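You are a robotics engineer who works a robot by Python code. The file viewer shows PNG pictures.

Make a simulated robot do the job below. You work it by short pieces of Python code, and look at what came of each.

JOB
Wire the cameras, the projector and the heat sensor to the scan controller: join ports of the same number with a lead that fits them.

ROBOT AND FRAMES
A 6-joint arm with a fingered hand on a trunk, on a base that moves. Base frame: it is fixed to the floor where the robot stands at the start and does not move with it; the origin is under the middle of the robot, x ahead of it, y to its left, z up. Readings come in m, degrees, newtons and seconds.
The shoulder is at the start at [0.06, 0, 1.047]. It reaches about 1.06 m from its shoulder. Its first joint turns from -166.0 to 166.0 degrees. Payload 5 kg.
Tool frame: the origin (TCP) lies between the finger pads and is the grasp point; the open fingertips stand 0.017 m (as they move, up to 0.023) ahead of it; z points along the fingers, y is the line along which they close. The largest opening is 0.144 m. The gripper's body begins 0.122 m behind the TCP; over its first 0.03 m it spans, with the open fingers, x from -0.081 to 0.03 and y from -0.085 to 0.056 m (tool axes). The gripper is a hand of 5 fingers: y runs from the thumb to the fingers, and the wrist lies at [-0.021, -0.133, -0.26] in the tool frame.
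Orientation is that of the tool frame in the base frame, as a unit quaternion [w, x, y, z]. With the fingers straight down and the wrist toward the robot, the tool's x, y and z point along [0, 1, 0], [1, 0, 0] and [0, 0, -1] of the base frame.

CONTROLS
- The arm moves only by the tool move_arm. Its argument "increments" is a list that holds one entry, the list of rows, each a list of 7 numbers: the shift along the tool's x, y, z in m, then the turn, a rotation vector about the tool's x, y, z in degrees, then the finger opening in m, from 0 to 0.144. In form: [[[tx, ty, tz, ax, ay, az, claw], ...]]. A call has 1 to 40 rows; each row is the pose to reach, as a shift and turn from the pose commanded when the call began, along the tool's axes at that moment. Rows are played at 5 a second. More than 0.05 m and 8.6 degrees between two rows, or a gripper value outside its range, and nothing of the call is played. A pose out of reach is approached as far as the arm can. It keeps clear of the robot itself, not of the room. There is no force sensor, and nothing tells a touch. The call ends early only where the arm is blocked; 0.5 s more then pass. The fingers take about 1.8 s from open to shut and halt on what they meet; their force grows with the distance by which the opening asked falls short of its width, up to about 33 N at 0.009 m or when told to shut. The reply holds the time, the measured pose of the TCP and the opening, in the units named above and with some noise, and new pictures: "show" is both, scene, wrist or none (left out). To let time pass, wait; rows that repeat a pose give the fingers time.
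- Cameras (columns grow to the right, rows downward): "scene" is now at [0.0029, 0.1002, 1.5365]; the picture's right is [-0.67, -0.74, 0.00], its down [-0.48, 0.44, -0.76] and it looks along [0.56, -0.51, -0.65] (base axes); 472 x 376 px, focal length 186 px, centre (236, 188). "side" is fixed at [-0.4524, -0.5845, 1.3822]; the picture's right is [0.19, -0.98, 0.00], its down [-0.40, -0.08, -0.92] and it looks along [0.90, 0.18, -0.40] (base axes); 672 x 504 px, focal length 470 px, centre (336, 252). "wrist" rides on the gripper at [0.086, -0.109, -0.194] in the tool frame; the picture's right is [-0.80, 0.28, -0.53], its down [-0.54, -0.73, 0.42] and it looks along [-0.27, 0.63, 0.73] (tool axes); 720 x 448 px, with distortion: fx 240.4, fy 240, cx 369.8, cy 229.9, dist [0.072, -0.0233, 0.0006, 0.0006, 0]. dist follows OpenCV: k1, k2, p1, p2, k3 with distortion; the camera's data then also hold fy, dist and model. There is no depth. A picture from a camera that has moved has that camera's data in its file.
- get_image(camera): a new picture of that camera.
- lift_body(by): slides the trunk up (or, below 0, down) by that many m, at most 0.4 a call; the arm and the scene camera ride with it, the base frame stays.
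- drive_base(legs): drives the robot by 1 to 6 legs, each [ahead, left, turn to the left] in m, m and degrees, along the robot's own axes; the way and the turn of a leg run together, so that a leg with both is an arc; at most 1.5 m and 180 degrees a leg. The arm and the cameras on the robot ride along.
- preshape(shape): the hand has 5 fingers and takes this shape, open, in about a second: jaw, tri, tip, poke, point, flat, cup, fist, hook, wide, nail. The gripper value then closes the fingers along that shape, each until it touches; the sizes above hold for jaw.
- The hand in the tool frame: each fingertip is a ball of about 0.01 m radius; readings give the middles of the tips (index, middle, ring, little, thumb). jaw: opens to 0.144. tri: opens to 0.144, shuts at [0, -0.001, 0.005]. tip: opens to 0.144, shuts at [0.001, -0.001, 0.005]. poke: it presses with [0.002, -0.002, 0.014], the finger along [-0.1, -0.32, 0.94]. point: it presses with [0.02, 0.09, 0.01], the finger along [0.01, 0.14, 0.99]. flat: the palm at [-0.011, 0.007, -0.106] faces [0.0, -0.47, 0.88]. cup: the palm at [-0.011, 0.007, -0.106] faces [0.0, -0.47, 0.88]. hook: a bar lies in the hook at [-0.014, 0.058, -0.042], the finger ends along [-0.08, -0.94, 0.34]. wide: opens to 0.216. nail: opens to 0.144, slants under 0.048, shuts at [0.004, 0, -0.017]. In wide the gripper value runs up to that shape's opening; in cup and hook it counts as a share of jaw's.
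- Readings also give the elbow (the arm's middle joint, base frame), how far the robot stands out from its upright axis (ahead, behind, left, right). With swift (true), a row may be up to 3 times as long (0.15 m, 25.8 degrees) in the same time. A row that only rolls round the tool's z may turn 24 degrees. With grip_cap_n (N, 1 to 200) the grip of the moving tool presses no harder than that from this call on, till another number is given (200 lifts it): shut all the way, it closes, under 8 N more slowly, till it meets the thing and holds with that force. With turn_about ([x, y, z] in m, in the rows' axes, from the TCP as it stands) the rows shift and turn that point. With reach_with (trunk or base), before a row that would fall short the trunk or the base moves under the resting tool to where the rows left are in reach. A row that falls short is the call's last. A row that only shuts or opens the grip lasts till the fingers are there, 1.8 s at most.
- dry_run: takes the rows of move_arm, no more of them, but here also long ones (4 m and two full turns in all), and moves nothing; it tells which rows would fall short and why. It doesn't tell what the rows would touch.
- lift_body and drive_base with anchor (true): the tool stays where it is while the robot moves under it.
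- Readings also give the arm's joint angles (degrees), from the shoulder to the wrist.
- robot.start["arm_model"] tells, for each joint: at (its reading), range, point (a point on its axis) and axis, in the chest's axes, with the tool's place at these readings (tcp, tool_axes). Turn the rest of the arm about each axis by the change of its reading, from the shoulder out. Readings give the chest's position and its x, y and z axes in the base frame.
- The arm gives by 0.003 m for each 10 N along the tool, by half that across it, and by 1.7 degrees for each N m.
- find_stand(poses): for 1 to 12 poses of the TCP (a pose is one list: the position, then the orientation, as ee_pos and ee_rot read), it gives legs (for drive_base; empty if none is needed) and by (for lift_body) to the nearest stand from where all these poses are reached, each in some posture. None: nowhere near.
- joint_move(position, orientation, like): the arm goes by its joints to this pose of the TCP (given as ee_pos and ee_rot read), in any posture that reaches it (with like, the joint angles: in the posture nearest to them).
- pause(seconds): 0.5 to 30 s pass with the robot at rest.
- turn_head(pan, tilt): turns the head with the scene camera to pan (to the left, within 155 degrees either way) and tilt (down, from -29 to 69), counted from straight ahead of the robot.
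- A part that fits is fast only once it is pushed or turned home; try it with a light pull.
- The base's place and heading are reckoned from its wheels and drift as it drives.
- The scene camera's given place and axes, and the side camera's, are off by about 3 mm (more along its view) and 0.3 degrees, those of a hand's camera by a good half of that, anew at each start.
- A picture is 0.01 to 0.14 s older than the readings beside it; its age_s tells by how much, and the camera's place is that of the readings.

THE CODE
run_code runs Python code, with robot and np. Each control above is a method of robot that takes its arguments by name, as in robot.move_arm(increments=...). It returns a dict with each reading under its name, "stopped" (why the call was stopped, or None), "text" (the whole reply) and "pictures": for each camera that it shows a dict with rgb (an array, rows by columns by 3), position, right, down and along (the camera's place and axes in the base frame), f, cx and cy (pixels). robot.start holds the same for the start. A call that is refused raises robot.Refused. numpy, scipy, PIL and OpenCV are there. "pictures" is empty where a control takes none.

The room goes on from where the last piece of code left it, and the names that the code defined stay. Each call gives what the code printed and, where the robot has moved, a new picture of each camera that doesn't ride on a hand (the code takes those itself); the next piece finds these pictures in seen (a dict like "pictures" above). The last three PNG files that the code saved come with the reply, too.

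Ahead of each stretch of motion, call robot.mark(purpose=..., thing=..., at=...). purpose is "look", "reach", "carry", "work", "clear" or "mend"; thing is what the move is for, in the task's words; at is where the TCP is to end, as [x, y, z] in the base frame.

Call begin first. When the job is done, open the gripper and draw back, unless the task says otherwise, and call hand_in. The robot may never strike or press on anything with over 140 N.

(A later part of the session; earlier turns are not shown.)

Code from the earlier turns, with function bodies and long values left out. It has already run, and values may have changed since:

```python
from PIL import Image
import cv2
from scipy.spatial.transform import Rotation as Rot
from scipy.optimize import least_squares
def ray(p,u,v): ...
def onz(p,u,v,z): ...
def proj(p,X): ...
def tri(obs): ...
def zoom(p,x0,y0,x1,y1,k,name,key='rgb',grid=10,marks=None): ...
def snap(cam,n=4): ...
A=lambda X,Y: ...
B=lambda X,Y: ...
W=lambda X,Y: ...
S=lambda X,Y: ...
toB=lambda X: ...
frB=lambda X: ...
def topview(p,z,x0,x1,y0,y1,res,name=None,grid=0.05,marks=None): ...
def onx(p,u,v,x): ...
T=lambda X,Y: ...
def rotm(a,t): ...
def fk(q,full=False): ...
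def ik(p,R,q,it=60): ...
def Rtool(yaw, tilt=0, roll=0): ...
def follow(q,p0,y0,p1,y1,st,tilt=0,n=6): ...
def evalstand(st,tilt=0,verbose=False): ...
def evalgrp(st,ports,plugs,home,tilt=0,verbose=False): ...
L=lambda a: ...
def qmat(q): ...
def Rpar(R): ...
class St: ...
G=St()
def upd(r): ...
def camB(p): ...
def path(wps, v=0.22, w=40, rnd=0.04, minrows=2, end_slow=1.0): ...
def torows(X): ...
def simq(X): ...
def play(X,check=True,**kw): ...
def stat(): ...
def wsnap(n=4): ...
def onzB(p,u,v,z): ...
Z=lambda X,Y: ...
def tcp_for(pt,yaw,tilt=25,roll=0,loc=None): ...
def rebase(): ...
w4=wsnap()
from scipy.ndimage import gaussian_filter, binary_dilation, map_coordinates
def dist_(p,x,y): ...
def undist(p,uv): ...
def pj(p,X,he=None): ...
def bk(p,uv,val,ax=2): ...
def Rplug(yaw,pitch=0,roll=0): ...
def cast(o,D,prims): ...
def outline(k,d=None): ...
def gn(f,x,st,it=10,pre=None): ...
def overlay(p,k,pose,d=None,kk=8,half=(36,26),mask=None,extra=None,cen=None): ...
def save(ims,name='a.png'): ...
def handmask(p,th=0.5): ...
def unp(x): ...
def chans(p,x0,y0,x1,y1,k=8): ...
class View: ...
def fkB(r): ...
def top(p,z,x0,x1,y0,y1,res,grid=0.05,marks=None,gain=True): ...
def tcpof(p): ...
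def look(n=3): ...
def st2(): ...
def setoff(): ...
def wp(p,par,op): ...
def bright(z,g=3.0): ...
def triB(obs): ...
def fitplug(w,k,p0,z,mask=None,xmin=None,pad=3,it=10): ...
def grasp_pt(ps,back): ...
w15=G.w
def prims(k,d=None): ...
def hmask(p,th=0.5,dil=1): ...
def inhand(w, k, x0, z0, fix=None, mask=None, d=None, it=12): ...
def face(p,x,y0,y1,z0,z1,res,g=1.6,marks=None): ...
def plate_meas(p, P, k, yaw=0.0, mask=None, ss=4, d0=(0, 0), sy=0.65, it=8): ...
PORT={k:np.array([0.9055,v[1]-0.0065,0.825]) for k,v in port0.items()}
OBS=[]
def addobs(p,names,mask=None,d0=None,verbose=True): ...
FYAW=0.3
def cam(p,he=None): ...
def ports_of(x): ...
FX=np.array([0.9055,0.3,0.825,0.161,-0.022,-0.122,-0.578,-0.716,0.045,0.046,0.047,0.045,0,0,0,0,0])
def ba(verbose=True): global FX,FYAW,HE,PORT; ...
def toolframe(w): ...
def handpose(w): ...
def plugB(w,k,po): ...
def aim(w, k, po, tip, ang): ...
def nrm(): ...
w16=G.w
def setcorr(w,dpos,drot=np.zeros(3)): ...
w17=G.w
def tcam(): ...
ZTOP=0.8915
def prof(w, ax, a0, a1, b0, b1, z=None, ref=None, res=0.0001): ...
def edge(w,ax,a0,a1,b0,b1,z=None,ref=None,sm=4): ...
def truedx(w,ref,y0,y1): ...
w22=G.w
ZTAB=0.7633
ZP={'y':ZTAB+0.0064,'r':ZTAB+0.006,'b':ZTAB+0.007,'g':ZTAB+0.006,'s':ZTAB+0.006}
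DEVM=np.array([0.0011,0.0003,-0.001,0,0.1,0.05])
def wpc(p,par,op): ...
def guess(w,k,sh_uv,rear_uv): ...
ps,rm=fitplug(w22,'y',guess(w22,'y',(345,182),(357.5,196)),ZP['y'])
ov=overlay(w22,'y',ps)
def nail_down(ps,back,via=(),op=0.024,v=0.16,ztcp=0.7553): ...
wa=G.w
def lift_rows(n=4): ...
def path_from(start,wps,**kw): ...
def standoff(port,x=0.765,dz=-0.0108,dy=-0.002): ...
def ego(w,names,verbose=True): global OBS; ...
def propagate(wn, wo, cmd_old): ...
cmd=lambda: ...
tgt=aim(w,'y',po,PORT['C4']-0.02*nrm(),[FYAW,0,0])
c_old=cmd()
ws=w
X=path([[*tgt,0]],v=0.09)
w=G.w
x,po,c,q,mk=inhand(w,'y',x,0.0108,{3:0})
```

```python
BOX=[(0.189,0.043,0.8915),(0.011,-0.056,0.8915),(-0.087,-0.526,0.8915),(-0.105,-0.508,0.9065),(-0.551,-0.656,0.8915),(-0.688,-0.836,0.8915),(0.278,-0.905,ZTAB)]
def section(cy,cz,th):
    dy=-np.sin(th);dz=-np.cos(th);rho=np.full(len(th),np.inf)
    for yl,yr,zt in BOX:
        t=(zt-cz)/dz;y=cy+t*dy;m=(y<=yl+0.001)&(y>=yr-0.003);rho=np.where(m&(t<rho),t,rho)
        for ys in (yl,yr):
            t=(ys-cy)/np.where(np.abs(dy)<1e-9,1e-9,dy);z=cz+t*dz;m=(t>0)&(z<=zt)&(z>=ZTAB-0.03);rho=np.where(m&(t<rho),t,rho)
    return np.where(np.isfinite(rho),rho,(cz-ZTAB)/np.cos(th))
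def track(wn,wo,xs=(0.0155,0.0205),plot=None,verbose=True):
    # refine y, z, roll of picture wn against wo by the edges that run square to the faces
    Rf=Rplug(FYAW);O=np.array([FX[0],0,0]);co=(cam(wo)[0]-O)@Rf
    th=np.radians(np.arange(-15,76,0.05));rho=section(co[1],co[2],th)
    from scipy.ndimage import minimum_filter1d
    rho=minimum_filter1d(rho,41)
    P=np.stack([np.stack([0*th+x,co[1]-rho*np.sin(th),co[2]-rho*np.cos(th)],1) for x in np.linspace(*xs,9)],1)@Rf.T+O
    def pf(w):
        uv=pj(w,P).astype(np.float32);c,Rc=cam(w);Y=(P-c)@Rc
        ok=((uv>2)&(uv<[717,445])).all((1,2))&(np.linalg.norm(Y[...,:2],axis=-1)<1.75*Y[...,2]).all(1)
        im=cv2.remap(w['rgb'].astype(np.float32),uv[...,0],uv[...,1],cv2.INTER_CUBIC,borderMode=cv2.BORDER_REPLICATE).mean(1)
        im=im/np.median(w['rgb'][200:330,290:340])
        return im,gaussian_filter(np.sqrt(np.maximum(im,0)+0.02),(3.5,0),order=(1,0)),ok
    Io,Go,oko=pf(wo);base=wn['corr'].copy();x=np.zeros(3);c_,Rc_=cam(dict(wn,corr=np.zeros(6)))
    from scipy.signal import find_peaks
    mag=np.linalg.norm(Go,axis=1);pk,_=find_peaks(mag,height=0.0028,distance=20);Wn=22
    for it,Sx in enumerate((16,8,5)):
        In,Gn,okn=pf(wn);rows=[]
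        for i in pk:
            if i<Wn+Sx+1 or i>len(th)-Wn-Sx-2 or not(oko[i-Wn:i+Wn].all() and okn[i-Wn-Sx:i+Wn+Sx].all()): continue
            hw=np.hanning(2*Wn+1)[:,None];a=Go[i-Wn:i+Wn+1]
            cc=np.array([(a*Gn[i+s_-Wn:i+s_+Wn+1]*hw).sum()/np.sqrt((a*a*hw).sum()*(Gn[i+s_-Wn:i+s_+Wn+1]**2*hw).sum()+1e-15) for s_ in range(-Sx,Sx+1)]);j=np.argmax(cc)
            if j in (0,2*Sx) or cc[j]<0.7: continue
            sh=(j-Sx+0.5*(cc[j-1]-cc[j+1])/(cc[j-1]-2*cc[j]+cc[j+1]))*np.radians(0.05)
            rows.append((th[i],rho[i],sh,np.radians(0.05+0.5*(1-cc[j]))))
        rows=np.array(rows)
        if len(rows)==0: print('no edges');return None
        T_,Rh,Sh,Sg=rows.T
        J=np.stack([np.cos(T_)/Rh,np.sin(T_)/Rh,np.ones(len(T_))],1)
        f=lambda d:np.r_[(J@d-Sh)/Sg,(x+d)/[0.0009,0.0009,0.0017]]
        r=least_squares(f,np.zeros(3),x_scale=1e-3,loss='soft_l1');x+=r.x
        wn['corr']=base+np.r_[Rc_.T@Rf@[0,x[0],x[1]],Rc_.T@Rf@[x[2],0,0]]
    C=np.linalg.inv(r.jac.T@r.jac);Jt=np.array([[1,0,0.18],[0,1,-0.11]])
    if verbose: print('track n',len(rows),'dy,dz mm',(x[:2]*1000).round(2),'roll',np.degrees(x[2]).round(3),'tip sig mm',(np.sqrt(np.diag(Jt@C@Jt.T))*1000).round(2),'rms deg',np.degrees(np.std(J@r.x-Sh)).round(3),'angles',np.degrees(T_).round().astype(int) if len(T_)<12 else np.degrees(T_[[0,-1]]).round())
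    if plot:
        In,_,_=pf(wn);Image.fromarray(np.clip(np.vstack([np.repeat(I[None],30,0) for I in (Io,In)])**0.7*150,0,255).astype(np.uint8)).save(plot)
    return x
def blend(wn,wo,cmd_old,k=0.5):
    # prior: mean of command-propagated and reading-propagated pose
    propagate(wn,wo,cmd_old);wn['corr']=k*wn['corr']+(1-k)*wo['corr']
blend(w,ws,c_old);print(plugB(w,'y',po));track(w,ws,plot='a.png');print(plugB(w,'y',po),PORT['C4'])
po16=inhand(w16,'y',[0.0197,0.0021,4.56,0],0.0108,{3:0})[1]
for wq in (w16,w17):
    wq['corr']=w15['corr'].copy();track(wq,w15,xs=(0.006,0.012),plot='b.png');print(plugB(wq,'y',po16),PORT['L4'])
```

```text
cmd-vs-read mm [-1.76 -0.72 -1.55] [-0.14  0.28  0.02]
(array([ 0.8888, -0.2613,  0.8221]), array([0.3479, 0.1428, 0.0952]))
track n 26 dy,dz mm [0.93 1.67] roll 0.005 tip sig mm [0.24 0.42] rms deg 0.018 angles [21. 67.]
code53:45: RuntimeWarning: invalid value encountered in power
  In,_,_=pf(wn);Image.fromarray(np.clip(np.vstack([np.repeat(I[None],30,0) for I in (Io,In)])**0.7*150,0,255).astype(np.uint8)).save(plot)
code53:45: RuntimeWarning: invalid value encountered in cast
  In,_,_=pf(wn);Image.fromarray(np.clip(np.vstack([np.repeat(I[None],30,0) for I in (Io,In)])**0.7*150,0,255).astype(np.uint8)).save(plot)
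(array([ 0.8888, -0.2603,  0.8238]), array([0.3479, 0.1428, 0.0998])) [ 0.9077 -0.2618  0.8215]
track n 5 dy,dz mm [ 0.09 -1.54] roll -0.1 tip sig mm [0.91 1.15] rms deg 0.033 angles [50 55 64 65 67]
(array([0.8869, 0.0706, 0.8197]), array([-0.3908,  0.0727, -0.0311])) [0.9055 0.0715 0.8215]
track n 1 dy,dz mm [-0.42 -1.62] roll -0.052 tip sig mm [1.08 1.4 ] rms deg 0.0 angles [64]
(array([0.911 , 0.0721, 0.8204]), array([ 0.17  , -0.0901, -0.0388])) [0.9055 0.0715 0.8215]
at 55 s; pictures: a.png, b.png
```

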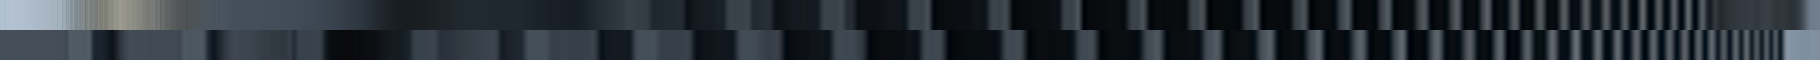

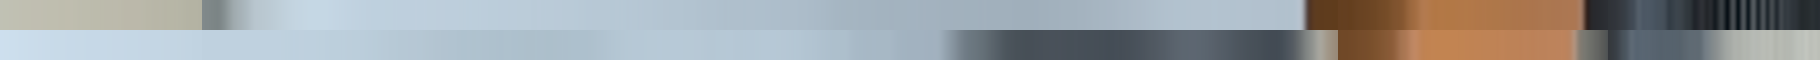

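```python
def track(wn,wo,xs=(0.0155,0.0205),plot=None,verbose=True):
    Rf=Rplug(FYAW);O=np.array([FX[0],0,0]);co=(cam(wo)[0]-O)@Rf
    th=np.radians(np.arange(-15,76,0.05));rho=section(co[1],co[2],th)
    from scipy.ndimage import minimum_filter1d
    from scipy.signal import find_peaks
    rho=minimum_filter1d(rho,41);Wn=22
    base=wn['corr'].copy();x=np.zeros(3);c_,Rc_=cam(dict(wn,corr=np.zeros(6)))
    def pf(w,ii,rh,xs):
        P=np.stack([np.stack([0*th[ii]+x_,co[1]-rh*np.sin(th[ii]),co[2]-rh*np.cos(th[ii])],1) for x_ in np.linspace(*xs,9)],1)@Rf.T+O
        uv=pj(w,P).astype(np.float32);c,Rc=cam(w);Y=(P-c)@Rc
        ok=((uv>2)&(uv<[717,445])).all((1,2))&(np.linalg.norm(Y[...,:2],axis=-1)<1.75*Y[...,2]).all(1)
        im=cv2.remap(w['f32'],uv[...,0],uv[...,1],cv2.INTER_CUBIC,borderMode=cv2.BORDER_REPLICATE).mean(1)
        return im,gaussian_filter(np.sqrt(np.maximum(im,0)+0.02),(3.5,0),order=(1,0)),ok
    for w in (wn,wo): w['f32']=w['rgb'].astype(np.float32)/np.float32(np.median(w['rgb'][200:330,290:340]))
    XS=[xs] if np.ndim(xs)==1 else xs;al=np.arange(len(th));pks=[]
    for xs_ in XS:
        Io,Go,oko=pf(wo,al,rho,xs_);pk,_=find_peaks(np.linalg.norm(Go,axis=1),height=0.0028,distance=20);pks+=[(i,xs_) for i in pk]
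    for it,Sx in enumerate((16,8,5)):
        rows=[]
        for i,xs_ in pks:
            M=Wn+Sx+8
            if i<M or i>=len(th)-M: continue
            ii=np.arange(i-M,i+M+1);_,Go,oko=pf(wo,ii,rho[i],xs_);_,Gn,okn=pf(wn,ii,rho[i],xs_)
            if not(oko[M-Wn:M+Wn].all() and okn[8:-8].all()): continue
            hw=np.hanning(2*Wn+1)[:,None];a=Go[M-Wn:M+Wn+1]
            cc=np.array([(a*Gn[M+s_-Wn:M+s_+Wn+1]*hw).sum()/np.sqrt((a*a*hw).sum()*(Gn[M+s_-Wn:M+s_+Wn+1]**2*hw).sum()+1e-15) for s_ in range(-Sx,Sx+1)]);j=np.argmax(cc)
            if j in (0,2*Sx) or cc[j]<0.7: continue
            sh=(j-Sx+0.5*(cc[j-1]-cc[j+1])/(cc[j-1]-2*cc[j]+cc[j+1]))*np.radians(0.05)
            rows.append((th[i],rho[i],sh,np.radians(0.05+0.5*(1-cc[j]))))
        rows=np.array(rows)
        if len(rows)==0: print('no edges');return None
        T_,Rh,Sh,Sg=rows.T
        J=np.stack([np.cos(T_)/Rh,-np.sin(T_)/Rh,np.ones(len(T_))],1)
        f=lambda d:np.r_[(J@d-Sh)/Sg,(x+d)/[0.0009,0.0009,0.0017]]
        r=least_squares(f,np.zeros(3),x_scale=1e-3,loss='soft_l1');x=x+r.x
        wn['corr']=base+np.r_[Rc_.T@Rf@[0,x[0],x[1]],Rc_.T@Rf@[x[2],0,0]]
    C=np.linalg.inv(r.jac.T@r.jac);Jt=np.array([[1,0,0.18],[0,1,-0.11]])
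    if verbose: print('track n',len(rows),'dy,dz mm',(x[:2]*1000).round(2),'roll',np.degrees(x[2]).round(3),'last',(r.x*1000).round(2),'tip sig mm',(np.sqrt(np.diag(Jt@C@Jt.T))*1000).round(2),'rms deg',np.degrees(np.std(J@r.x-Sh)).round(3),'angles',np.degrees(T_).round().astype(int) if len(T_)<14 else np.degrees([T_.min(),T_.max()]).round())
    if plot:
        Image.fromarray(np.clip(np.maximum(np.vstack([np.repeat(pf(w,al,rho,XS[0])[0][None],30,0) for w in (wo,wn)]),0)**0.7*150,0,255).astype(np.uint8)).save(plot)
    for w in (wn,wo): w.pop('f32')
    return x
blend(w,ws,c_old);print(plugB(w,'y',po));track(w,ws);print(plugB(w,'y',po),PORT['C4'])
for wq in (w16,w17):
    wq['corr']=w15['corr'].copy();track(wq,w15,xs=[(0.006,0.012),(0.0155,0.0205)]);print(plugB(wq,'y',po16),PORT['L4'])
```

```text
cmd-vs-read mm [-1.76 -0.72 -1.55] [-0.14  0.28  0.02]
(array([ 0.8888, -0.2613,  0.8221]), array([0.3479, 0.1428, 0.0952]))
track n 27 dy,dz mm [ 0.86 -1.01] roll -0.012 last [-0. -0. -0.] tip sig mm [0.24 0.16] rms deg 0.025 angles [21. 66.]
(array([ 0.8888, -0.2604,  0.8211]), array([0.3479, 0.1428, 0.0828])) [ 0.9077 -0.2618  0.8215]
track n 14 dy,dz mm [0.48 0.42] roll -0.064 last [0.1  0.07 0.12] tip sig mm [0.68 0.49] rms deg 0.065 angles [50. 68.]
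(array([0.8869, 0.0711, 0.8216]), array([-0.3909,  0.0722,  0.0046])) [0.9055 0.0715 0.8215]
track n 9 dy,dz mm [-1.07  0.38] roll 0.001 last [-0.08 -0.04  0.07] tip sig mm [0.81 0.52] rms deg 0.035 angles [55 57 64 67 55 57 64 67 68]
(array([0.911 , 0.0717, 0.8223]), array([ 0.1701, -0.0903,  0.014 ])) [0.9055 0.0715 0.8215]
at 55 s; pictures: none, as the robot has not moved
```

```python
def enter(k,port,w,po,depth=0.005,ang=None,adj=(0,0,0)):
    tgt=aim(w,k,po,PORT[port]+depth*nrm()+adj,[FYAW,0,0] if ang is None else ang)
    print('step',((tgt-cmd())[:3]*1000).round(1),(tgt-cmd())[3:].round(2))
    mid=tgt.copy();mid[:3]-=(depth+0.004)*nrm()
    play(path([[*mid,G.copen],[*tgt,G.copen]],v=0.025));look();st2()
robot.mark(purpose='work',thing='yellow plug into controller port 4',at=L(frB(PORT['C4']-[0.024,0.002,0.011])))
c_old=cmd();wp_=w;enter('y','C4',w,po);w=G.w
blend(w,wp_,c_old);track(w,ws);print(plugB(w,'y',po),PORT['C4'])
save([overlay(toolframe(a),'y',po,cen=(362,275),half=(42,28)) for a in (wp_,w)])
```

```text
step [23.8 -1.3  0.5] [ 0.   -0.14 -0.08]
t 56.7 tcp [ 0.8556 -0.2639  0.8096] [-0.34 -0.05 -0.12] dev mm [-1.  -0.1 -3.6] [-0.24 -0.01  0.12] open 0.004 tips [  4.4  12.1 -16.2   1.3 -14.1 -18.4]
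cmd-vs-read mm [ 2.37 -0.09  1.44] [ 0.12 -0.05  0.26]
track n 26 dy,dz mm [-0.6   0.54] roll -0.058 last [ 0.  0. -0.] tip sig mm [0.26 0.17] rms deg 0.02 angles [21. 66.]
(array([ 0.9106, -0.2625,  0.8208]), array([ 0.2038, -0.0944, -0.1467])) [ 0.9077 -0.2618  0.8215]
at 57 s; pictures: scene, side, a.png
```

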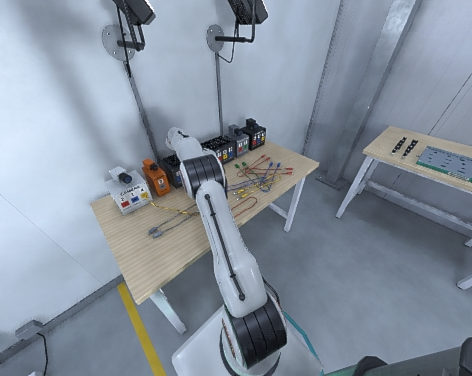

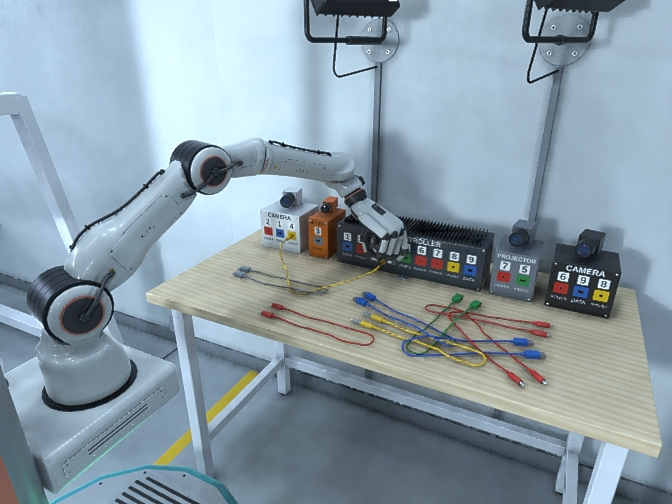

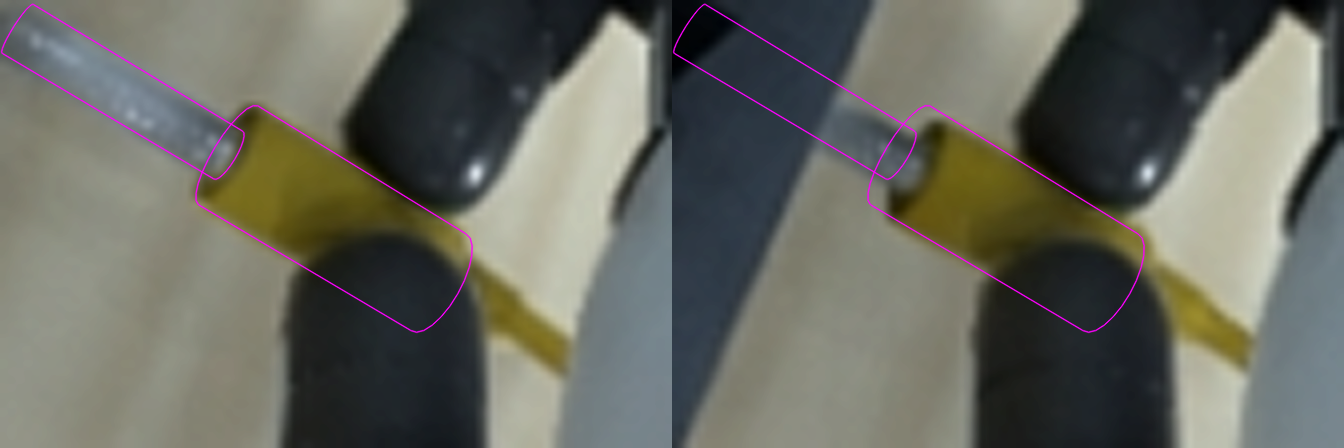

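```python
def topmask(w):
    U,V=np.meshgrid(np.arange(720),np.arange(448));P=bk(w,np.stack([U,V],-1),ZTOP);return (P[...,0]>FX[0]-np.tan(np.radians(FYAW))*P[...,1]-0.002)
wb=w
mk=hmask(wb)|topmask(wb)
x2,po2,c,q,mk=inhand(wb,'y',[0.019,0.002,1,0],0.0108,{3:0},mask=mk);print(x,x2,c)
print(plugB(wb,'y',po2),PORT['C4'])
sdx=snap('side',8)
a=bright(zoom(wb,335,250,395,295,12,None),2.4);b=bright(zoom(wp_,335,250,395,295,12,None),2.4);c_=bright(zoom(w16,335,250,395,295,12,None),2.0)
save([c_,b],'a.png');save([a,bright(zoom(sdx,365,235,425,280,12,None),1.6)],'b.png')
for wq in (w16,wp_,ws,w15):
    print([ (lambda r:(r[0][2:].round(1),r[2]))(inhand(wq,'y',[0.02,0.002,3 if wq in (w16,w15) else 0,p_],0.0108,{3:p_},it=8)) for p_ in (-6,-3,0,3,6)] if False else '')
    break
for nm,wq,y0 in (('w16',w16,4.6),('w15',w15,5.7),('pre',wp_,0.4)):
    print(nm,[(p_,)+(lambda r:(round(r[0][2],1),r[2]))(inhand(wq,'y',[0.02,0.002,y0+0.6*p_,p_],0.0108,{3:p_},it=8)) for p_ in (-6,-3,0,3,6,9)])
```

```text
[0.0206 0.002  0.4263 0.    ] [0.0181 0.0019 1.9539 0.    ] 11.694
(array([ 0.9082, -0.2613,  0.8208]), array([ 1.7314, -0.0983, -0.1441])) [ 0.9077 -0.2618  0.8215]

w16 [(-6, np.float64(1.3), 4.83), (-3, np.float64(2.9), 4.35), (0, np.float64(4.5), 4.336), (3, np.float64(6.3), 4.684), (6, np.float64(8.0), 6.629), (9, np.float64(9.8), 10.563)]
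w15 [(-6, np.float64(2.4), 5.082), (-3, np.float64(4.0), 4.391), (0, np.float64(5.7), 4.225), (3, np.float64(7.5), 4.867), (6, np.float64(9.2), 5.577), (9, np.float64(10.9), 9.997)]
pre [(-6, np.float64(-3.1), 4.846), (-3, np.float64(-1.3), 4.599), (0, np.float64(0.5), 4.177), (3, np.float64(2.3), 3.72), (6, np.float64(4.1), 3.641), (9, np.float64(6.0), 4.06)]
at 57 s; pictures: a.png, b.png
```

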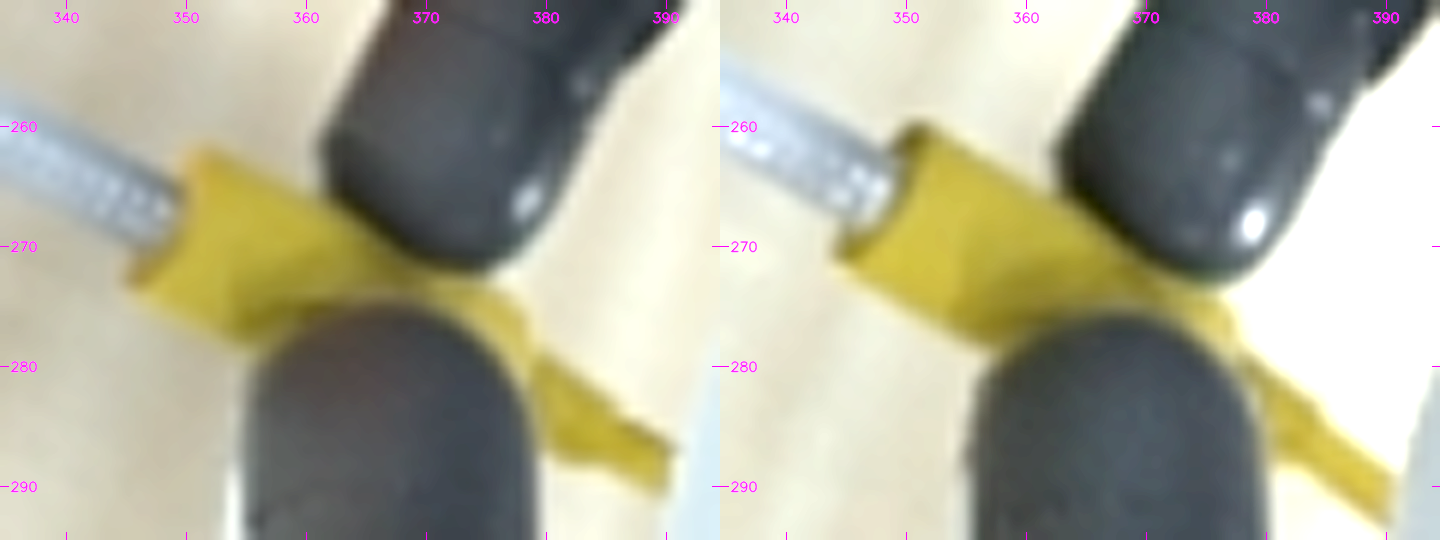

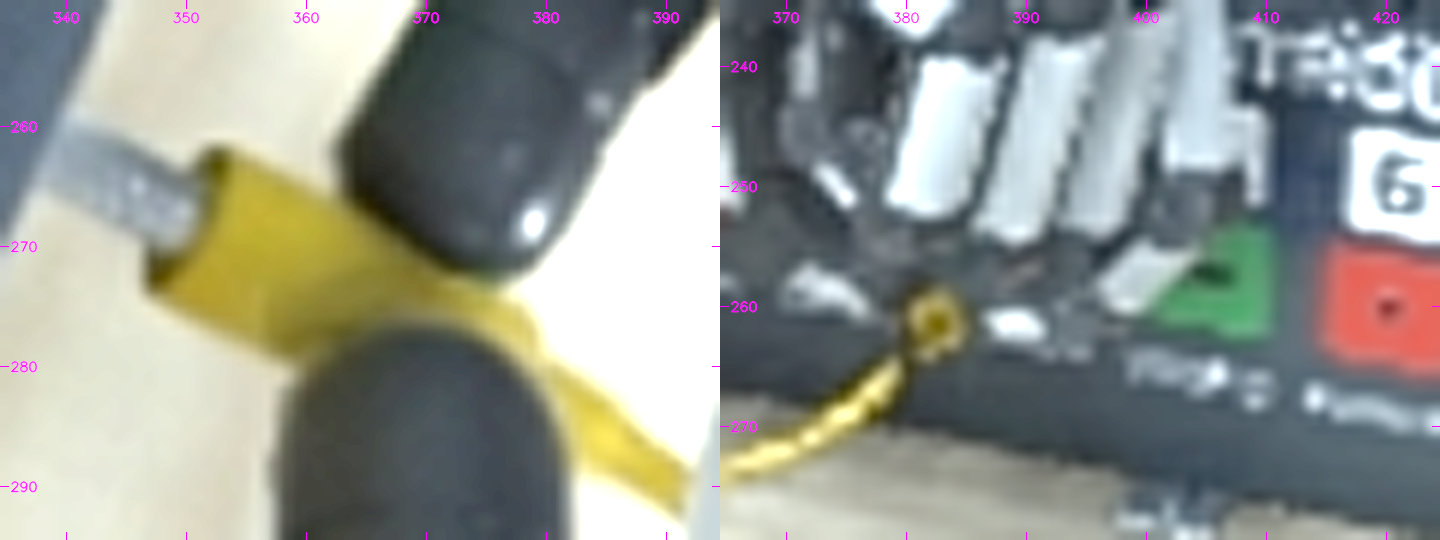

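```python
robot.mark(purpose='mend',thing='yellow plug into controller port 4',at=L(frB(G.cp-0.022*nrm())))
c_old=cmd();play(path([[*(G.cp-0.022*nrm()+[0,-0.001,-0.003]),*G.cpar,0]],v=0.05));look(6);st2();w=G.w
blend(w,wb,c_old);track(w,ws)
def scanpitch(w,k,x0,z0,ps_=(-6,-3,0,3,6,9),mask=None):
    out=[]
    for p_ in ps_:
        r=inhand(w,k,[x0[0],x0[1],x0[2]+0.6*p_,p_],z0,{3:p_},it=8,mask=mask);out.append((p_,r[0][2],r[2]))
    out=np.array(out);i=np.argmin(out[:,2]);sl=slice(max(0,i-2),i+3);a=np.polyfit(out[sl,0],out[sl,2],2)
    print(out.round(2).tolist(),'best',round(-a[1]/2/a[0],1));return -a[1]/2/a[0]
x,po,c,q,mk=inhand(w,'y',x2,0.0108,{3:0});print(x,c)
pb=scanpitch(w,'y',x,0.0108)
sdx=snap('side',8)
save([overlay(q,'y',po,half=(42,26)),bright(zoom(sdx,360,245,412,297,8,None),1.6)])
```

```text
t 58.2 tcp [ 0.8372 -0.265   0.8073] [-0.05 -0.03 -0.22] dev mm [ 2.6  0.  -2.9] [0.05 0.01 0.03] open 0.0045 tips [  4.8  11.1 -15.7   2.2 -14.6 -17.7]
cmd-vs-read mm [-2.17 -1.32 -0.1 ] [ 0.07  0.06 -0.17]
track n 27 dy,dz mm [ 0.61 -0.24] roll -0.062 last [-0. -0.  0.] tip sig mm [0.27 0.17] rms deg 0.032 angles [21. 66.]
[0.0197 0.0023 2.5014 0.    ] 4.83
[[-6.0, -1.18, 5.1], [-3.0, 0.57, 4.69], [0.0, 2.33, 4.51], [3.0, 4.07, 4.42], [6.0, 5.79, 5.1], [9.0, 7.71, 7.96]] best 0.8
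at 58 s; pictures: scene, side, a.png
```

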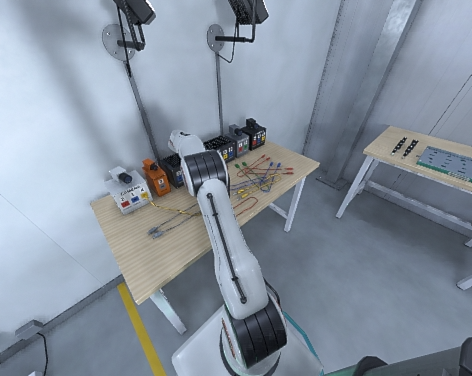

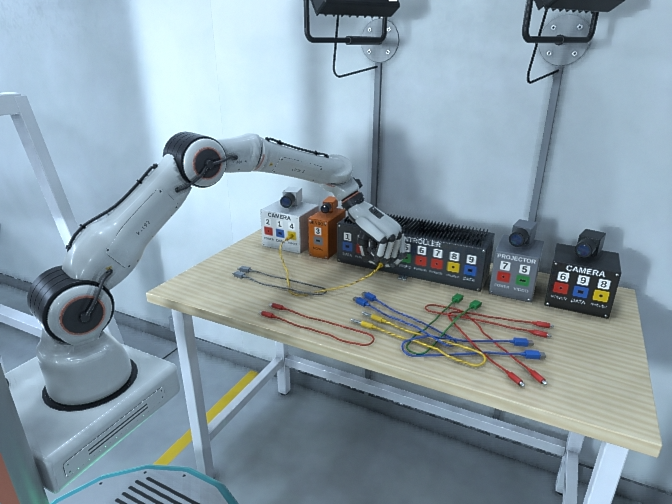

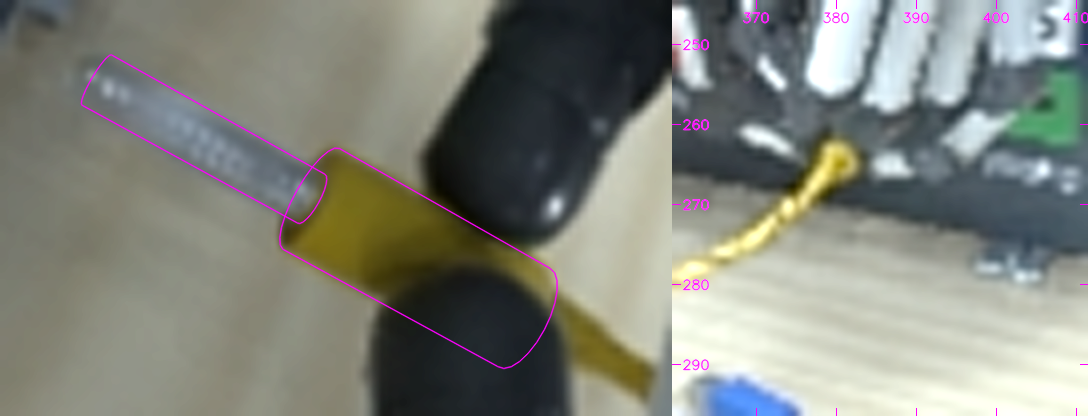

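```python
x,po,c,q,mk=inhand(w,'y',[0.0197,0.0023,3.9,2.6],0.0108,{3:2.6});print(x,c,plugB(w,'y',po),PORT['C4'])
robot.mark(purpose='work',thing='yellow plug into controller port 4',at=L(frB(PORT['C4']-[0.024,0.002,0.011])))
c_old=cmd();wp_=w;enter('y','C4',w,po,ang=[FYAW,1.5,0]);w=G.w
blend(w,wp_,c_old);track(w,ws);print(plugB(w,'y',po),PORT['C4'])
x2,po2,c,q,mk=inhand(w,'y',x,0.0108,{3:2.6},mask=hmask(w)|topmask(w));print(x2)
save([overlay(toolframe(a),'y',po,cen=(362,275),half=(42,28)) for a in (wp_,w)])
```

```text
[0.02   0.0024 3.8271 2.6   ] 4.334 (array([ 0.8897, -0.2596,  0.8203]), array([ 3.7609,  2.5009, -0.2503])) [ 0.9077 -0.2618  0.8215]
step [22.5  1.1  2.2] [-3.4  -1.02  0.18]
t 60.0 tcp [ 0.8583 -0.2649  0.8109] [-3.36 -1.1  -0.11] dev mm [ 1.2 -1.1 -1.5] [ 0.14 -0.04 -0.04] open 0.0042 tips [  6.1  11.  -16.    3.6 -15.  -17.9]
cmd-vs-read mm [ 0.72  0.44 -1.3 ] [ 0.03 -0.   -0.11]
track n 25 dy,dz mm [ 0.97 -0.09] roll 0.005 last [-0.02 -0.03 -0.06] tip sig mm [0.24 0.16] rms deg 0.049 angles [21. 66.]
(array([ 0.912 , -0.2612,  0.8221]), array([ 0.3933,  1.472 , -0.0293])) [ 0.9077 -0.2618  0.8215]
[ 0.0348 -0.0007 17.0939  2.6   ]
at 60 s; pictures: scene, side, a.png
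```

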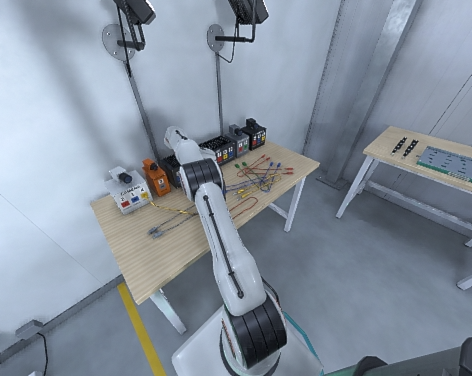

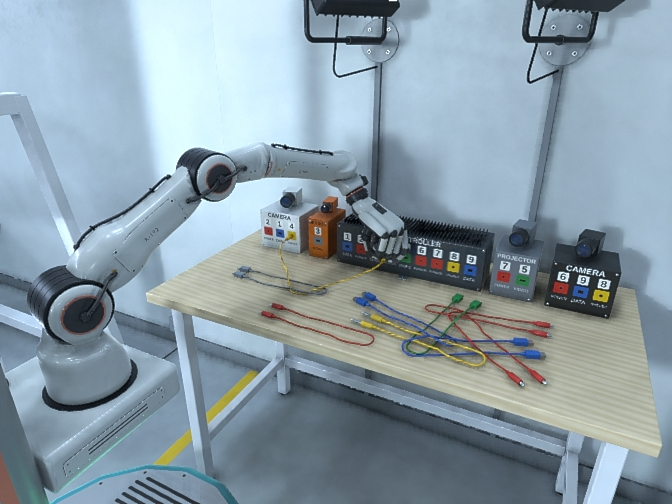

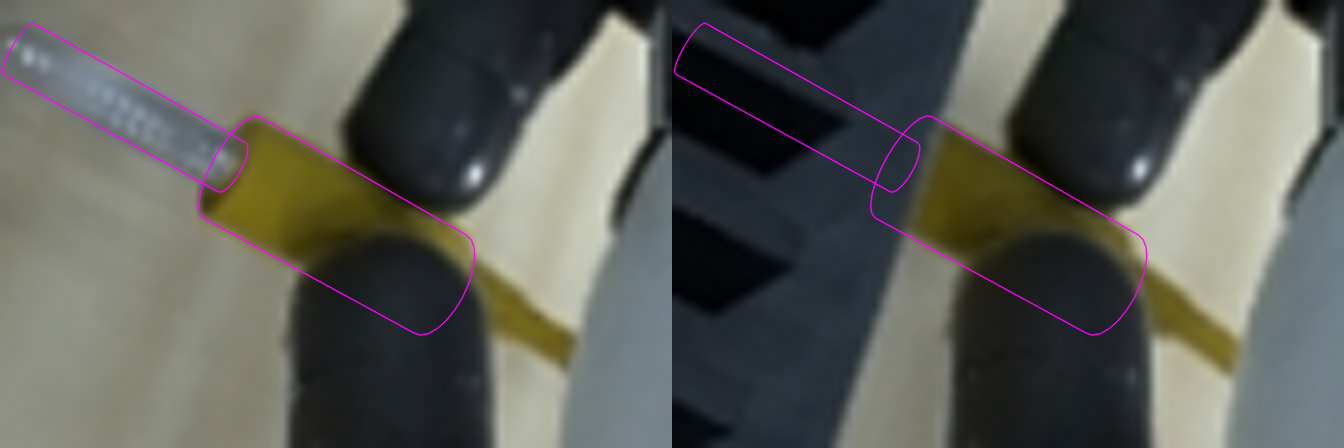

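```python
def press(dist,dz=0.0,dy=0.0,cap=25,dpar=(0,0,0),v=0.03):
    w0_=G.w;c0=cmd()
    X=path([[*(G.cp+dist*nrm()+[0,dy,dz]),*(G.cpar+dpar),G.copen]],v=v)
    play(np.vstack([X,X[-1:]]),grip_cap_n=cap);look();st2();return G.w
def pull(back=0.0085,cap=2):
    c0=G.cp.copy()
    play([[*(c0-a*nrm()),*G.cpar,G.copen] for a in (0.002,0.0035)])
    play([[*(c0-a*nrm()),*G.cpar,G.copen] for a in np.linspace(0.0035,back,4)],grip_cap_n=cap);look();st2();return G.w
wh=press(0.0285,dz=0.0006,dpar=(0,1,0))
wh['corr']=np.zeros(6);print('shoulder x by top edge',plugB(wh,'y',po)[0][0]-0.0295+FX[0]+0.0025-edge(wh,0,0.895,0.92,-0.21,-0.17),'face',PORT['C4'][0])
wq=pull();print(truedx(wq,wh,-0.21,-0.17))
save([overlay(toolframe(a),'y',po,cen=(375,278),half=(30,25)) for a in (wh,wq)])
```

```text
t 61.9 tcp [ 0.8849 -0.2626  0.8112] [-3.69 -0.21  0.18] dev mm [-0.6  1.1 -1.8] [-0.19 -0.15  0.25] open 0.0025 tips [  4.2  11.1 -15.1   2.  -14.8 -18. ]
shoulder x by top edge 0.9086740724698423 face 0.9076650159688902
t 63.8 tcp [ 0.8792 -0.2649  0.8123] [-3.58 -0.25 -0.06] dev mm [ 2.1 -1.2 -0.7] [-0.08 -0.2   0.  ] open 0.0037 tips [  4.5  11.2 -14.9   3.6 -15.4 -16.8]
-5.72
at 64 s; pictures: scene, side, a.png
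```

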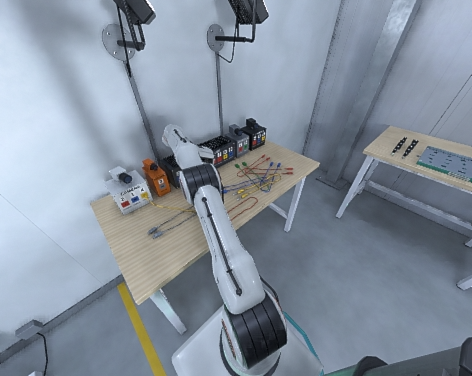

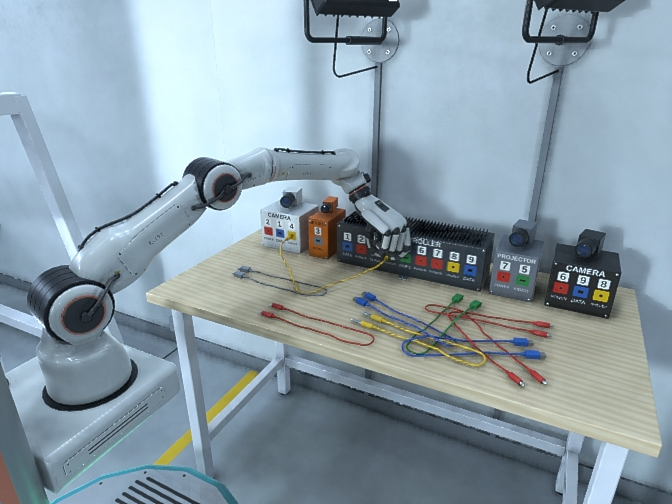

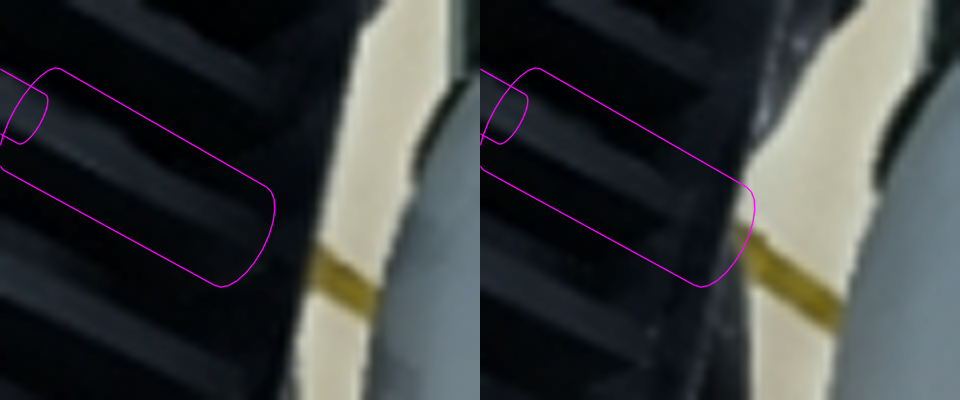

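```python
def release(to,op=0.022,op2=0.026,thing=''):
    robot.mark(purpose='clear',thing=thing,at=L(frB(to[:3])))
    c0=G.cp.copy();pr=G.cpar.copy()
    play([np.r_[c0,pr,op]],grip_cap_n=5)
    X=path([[*(c0+[-0.008,0,0.03]),*pr,op],[*to,op2]],v=0.15,rnd=0.02)
    play(X);look();st2();return G.w
w=release([0.775,-0.235,0.855,8,0,0],thing='yellow plug in controller port 4')
zoom(w,100,100,460,448,3,'w.png',grid=20)
sdx=snap('side',6);Image.fromarray(top(sdx,0.769,0.48,0.92,-0.76,0.22,0.0007)).save('b.png')
```

```text
t 67.4 tcp [ 0.7763 -0.2358  0.8537] [8.29 0.1  0.24] dev mm [ 1.3 -0.8 -1.3] [0.29 0.1  0.24] open 0.0247 tips [  4.6  21.8 -15.8   2.9 -23.7 -18.1]
at 67 s; pictures: scene, side, w.png, b.png
```

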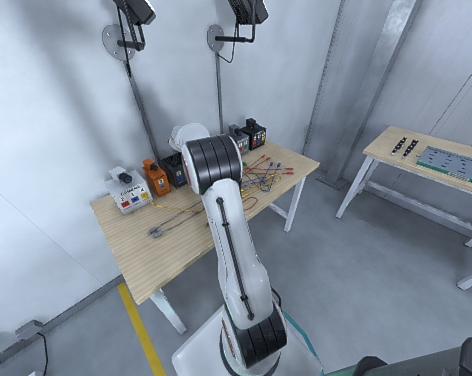

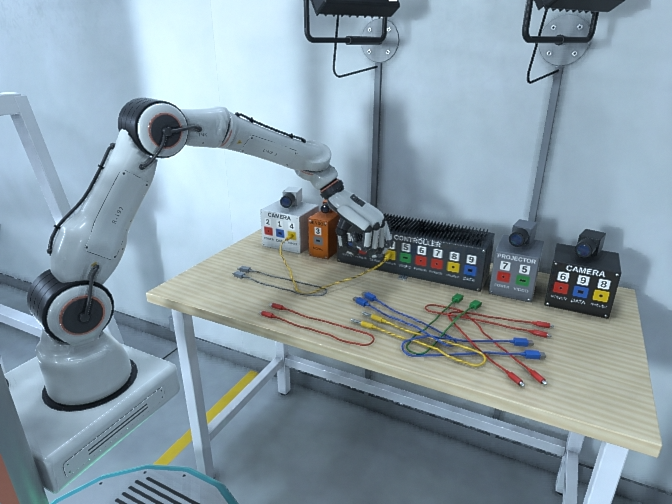

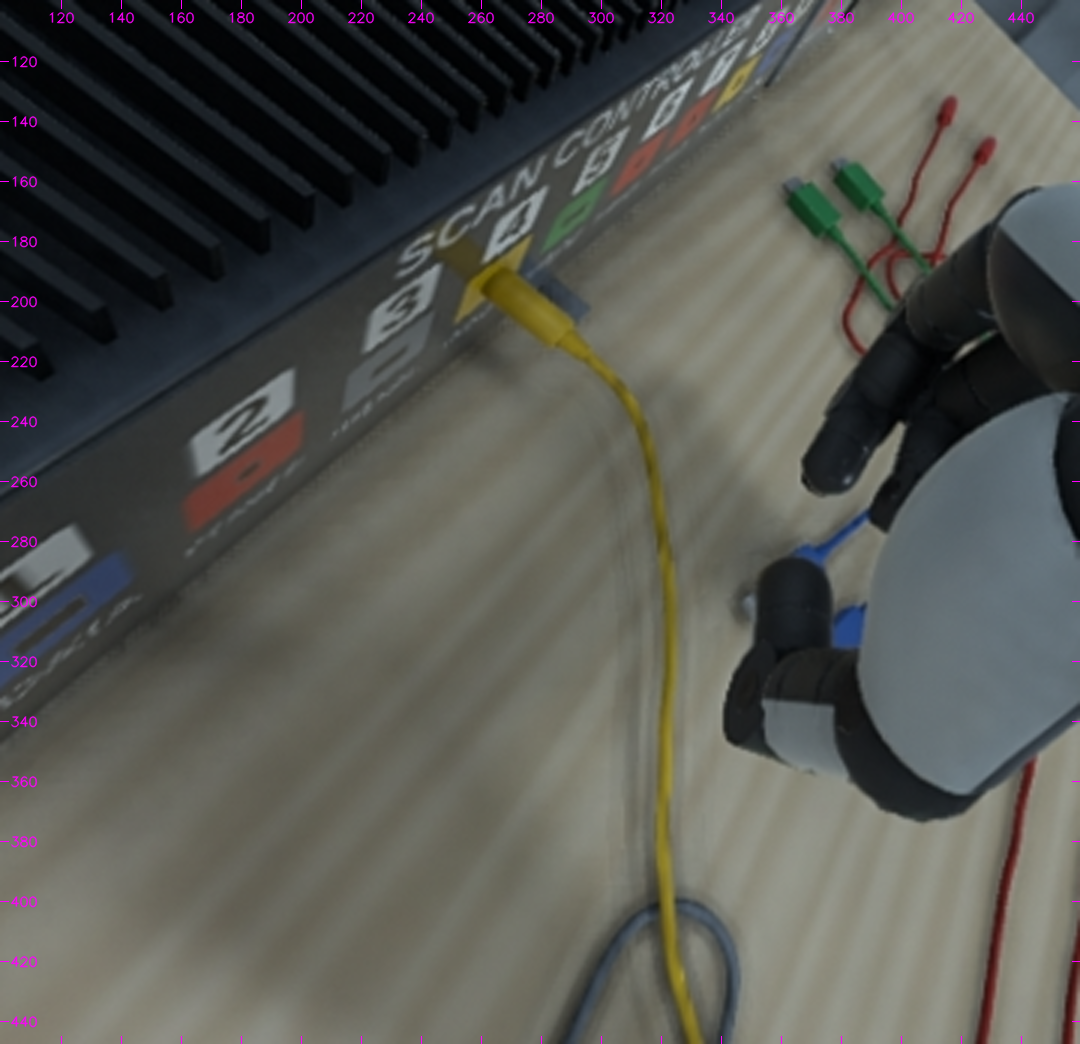

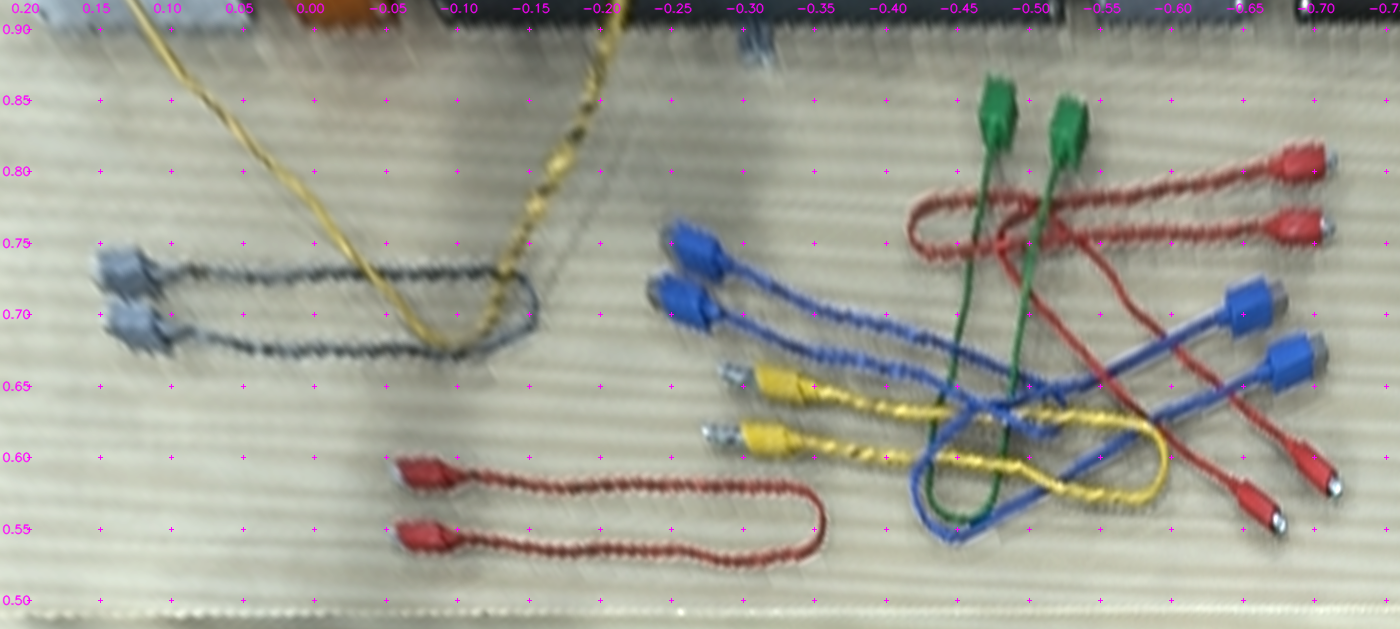

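```python
w23=w
def crop(p,c,h=(30,30),k=9,g=1.7): return bright(zoom(p,c[0]-h[0],c[1]-h[1],c[0]+h[0],c[1]+h[1],k,None),g)
save([crop(w15,(374,372),(36,36),8),crop(w16,(430,390),(36,36),8),crop(w23,(378,168),(36,36),8)],'a.png')
save([crop(ws,(360,143),(30,25),9),crop(w4,(395,190),(30,25),9),crop(w22,(388,164),(30,25),9)],'b.png')
```

```text
at 67 s; pictures: a.png, b.png
```

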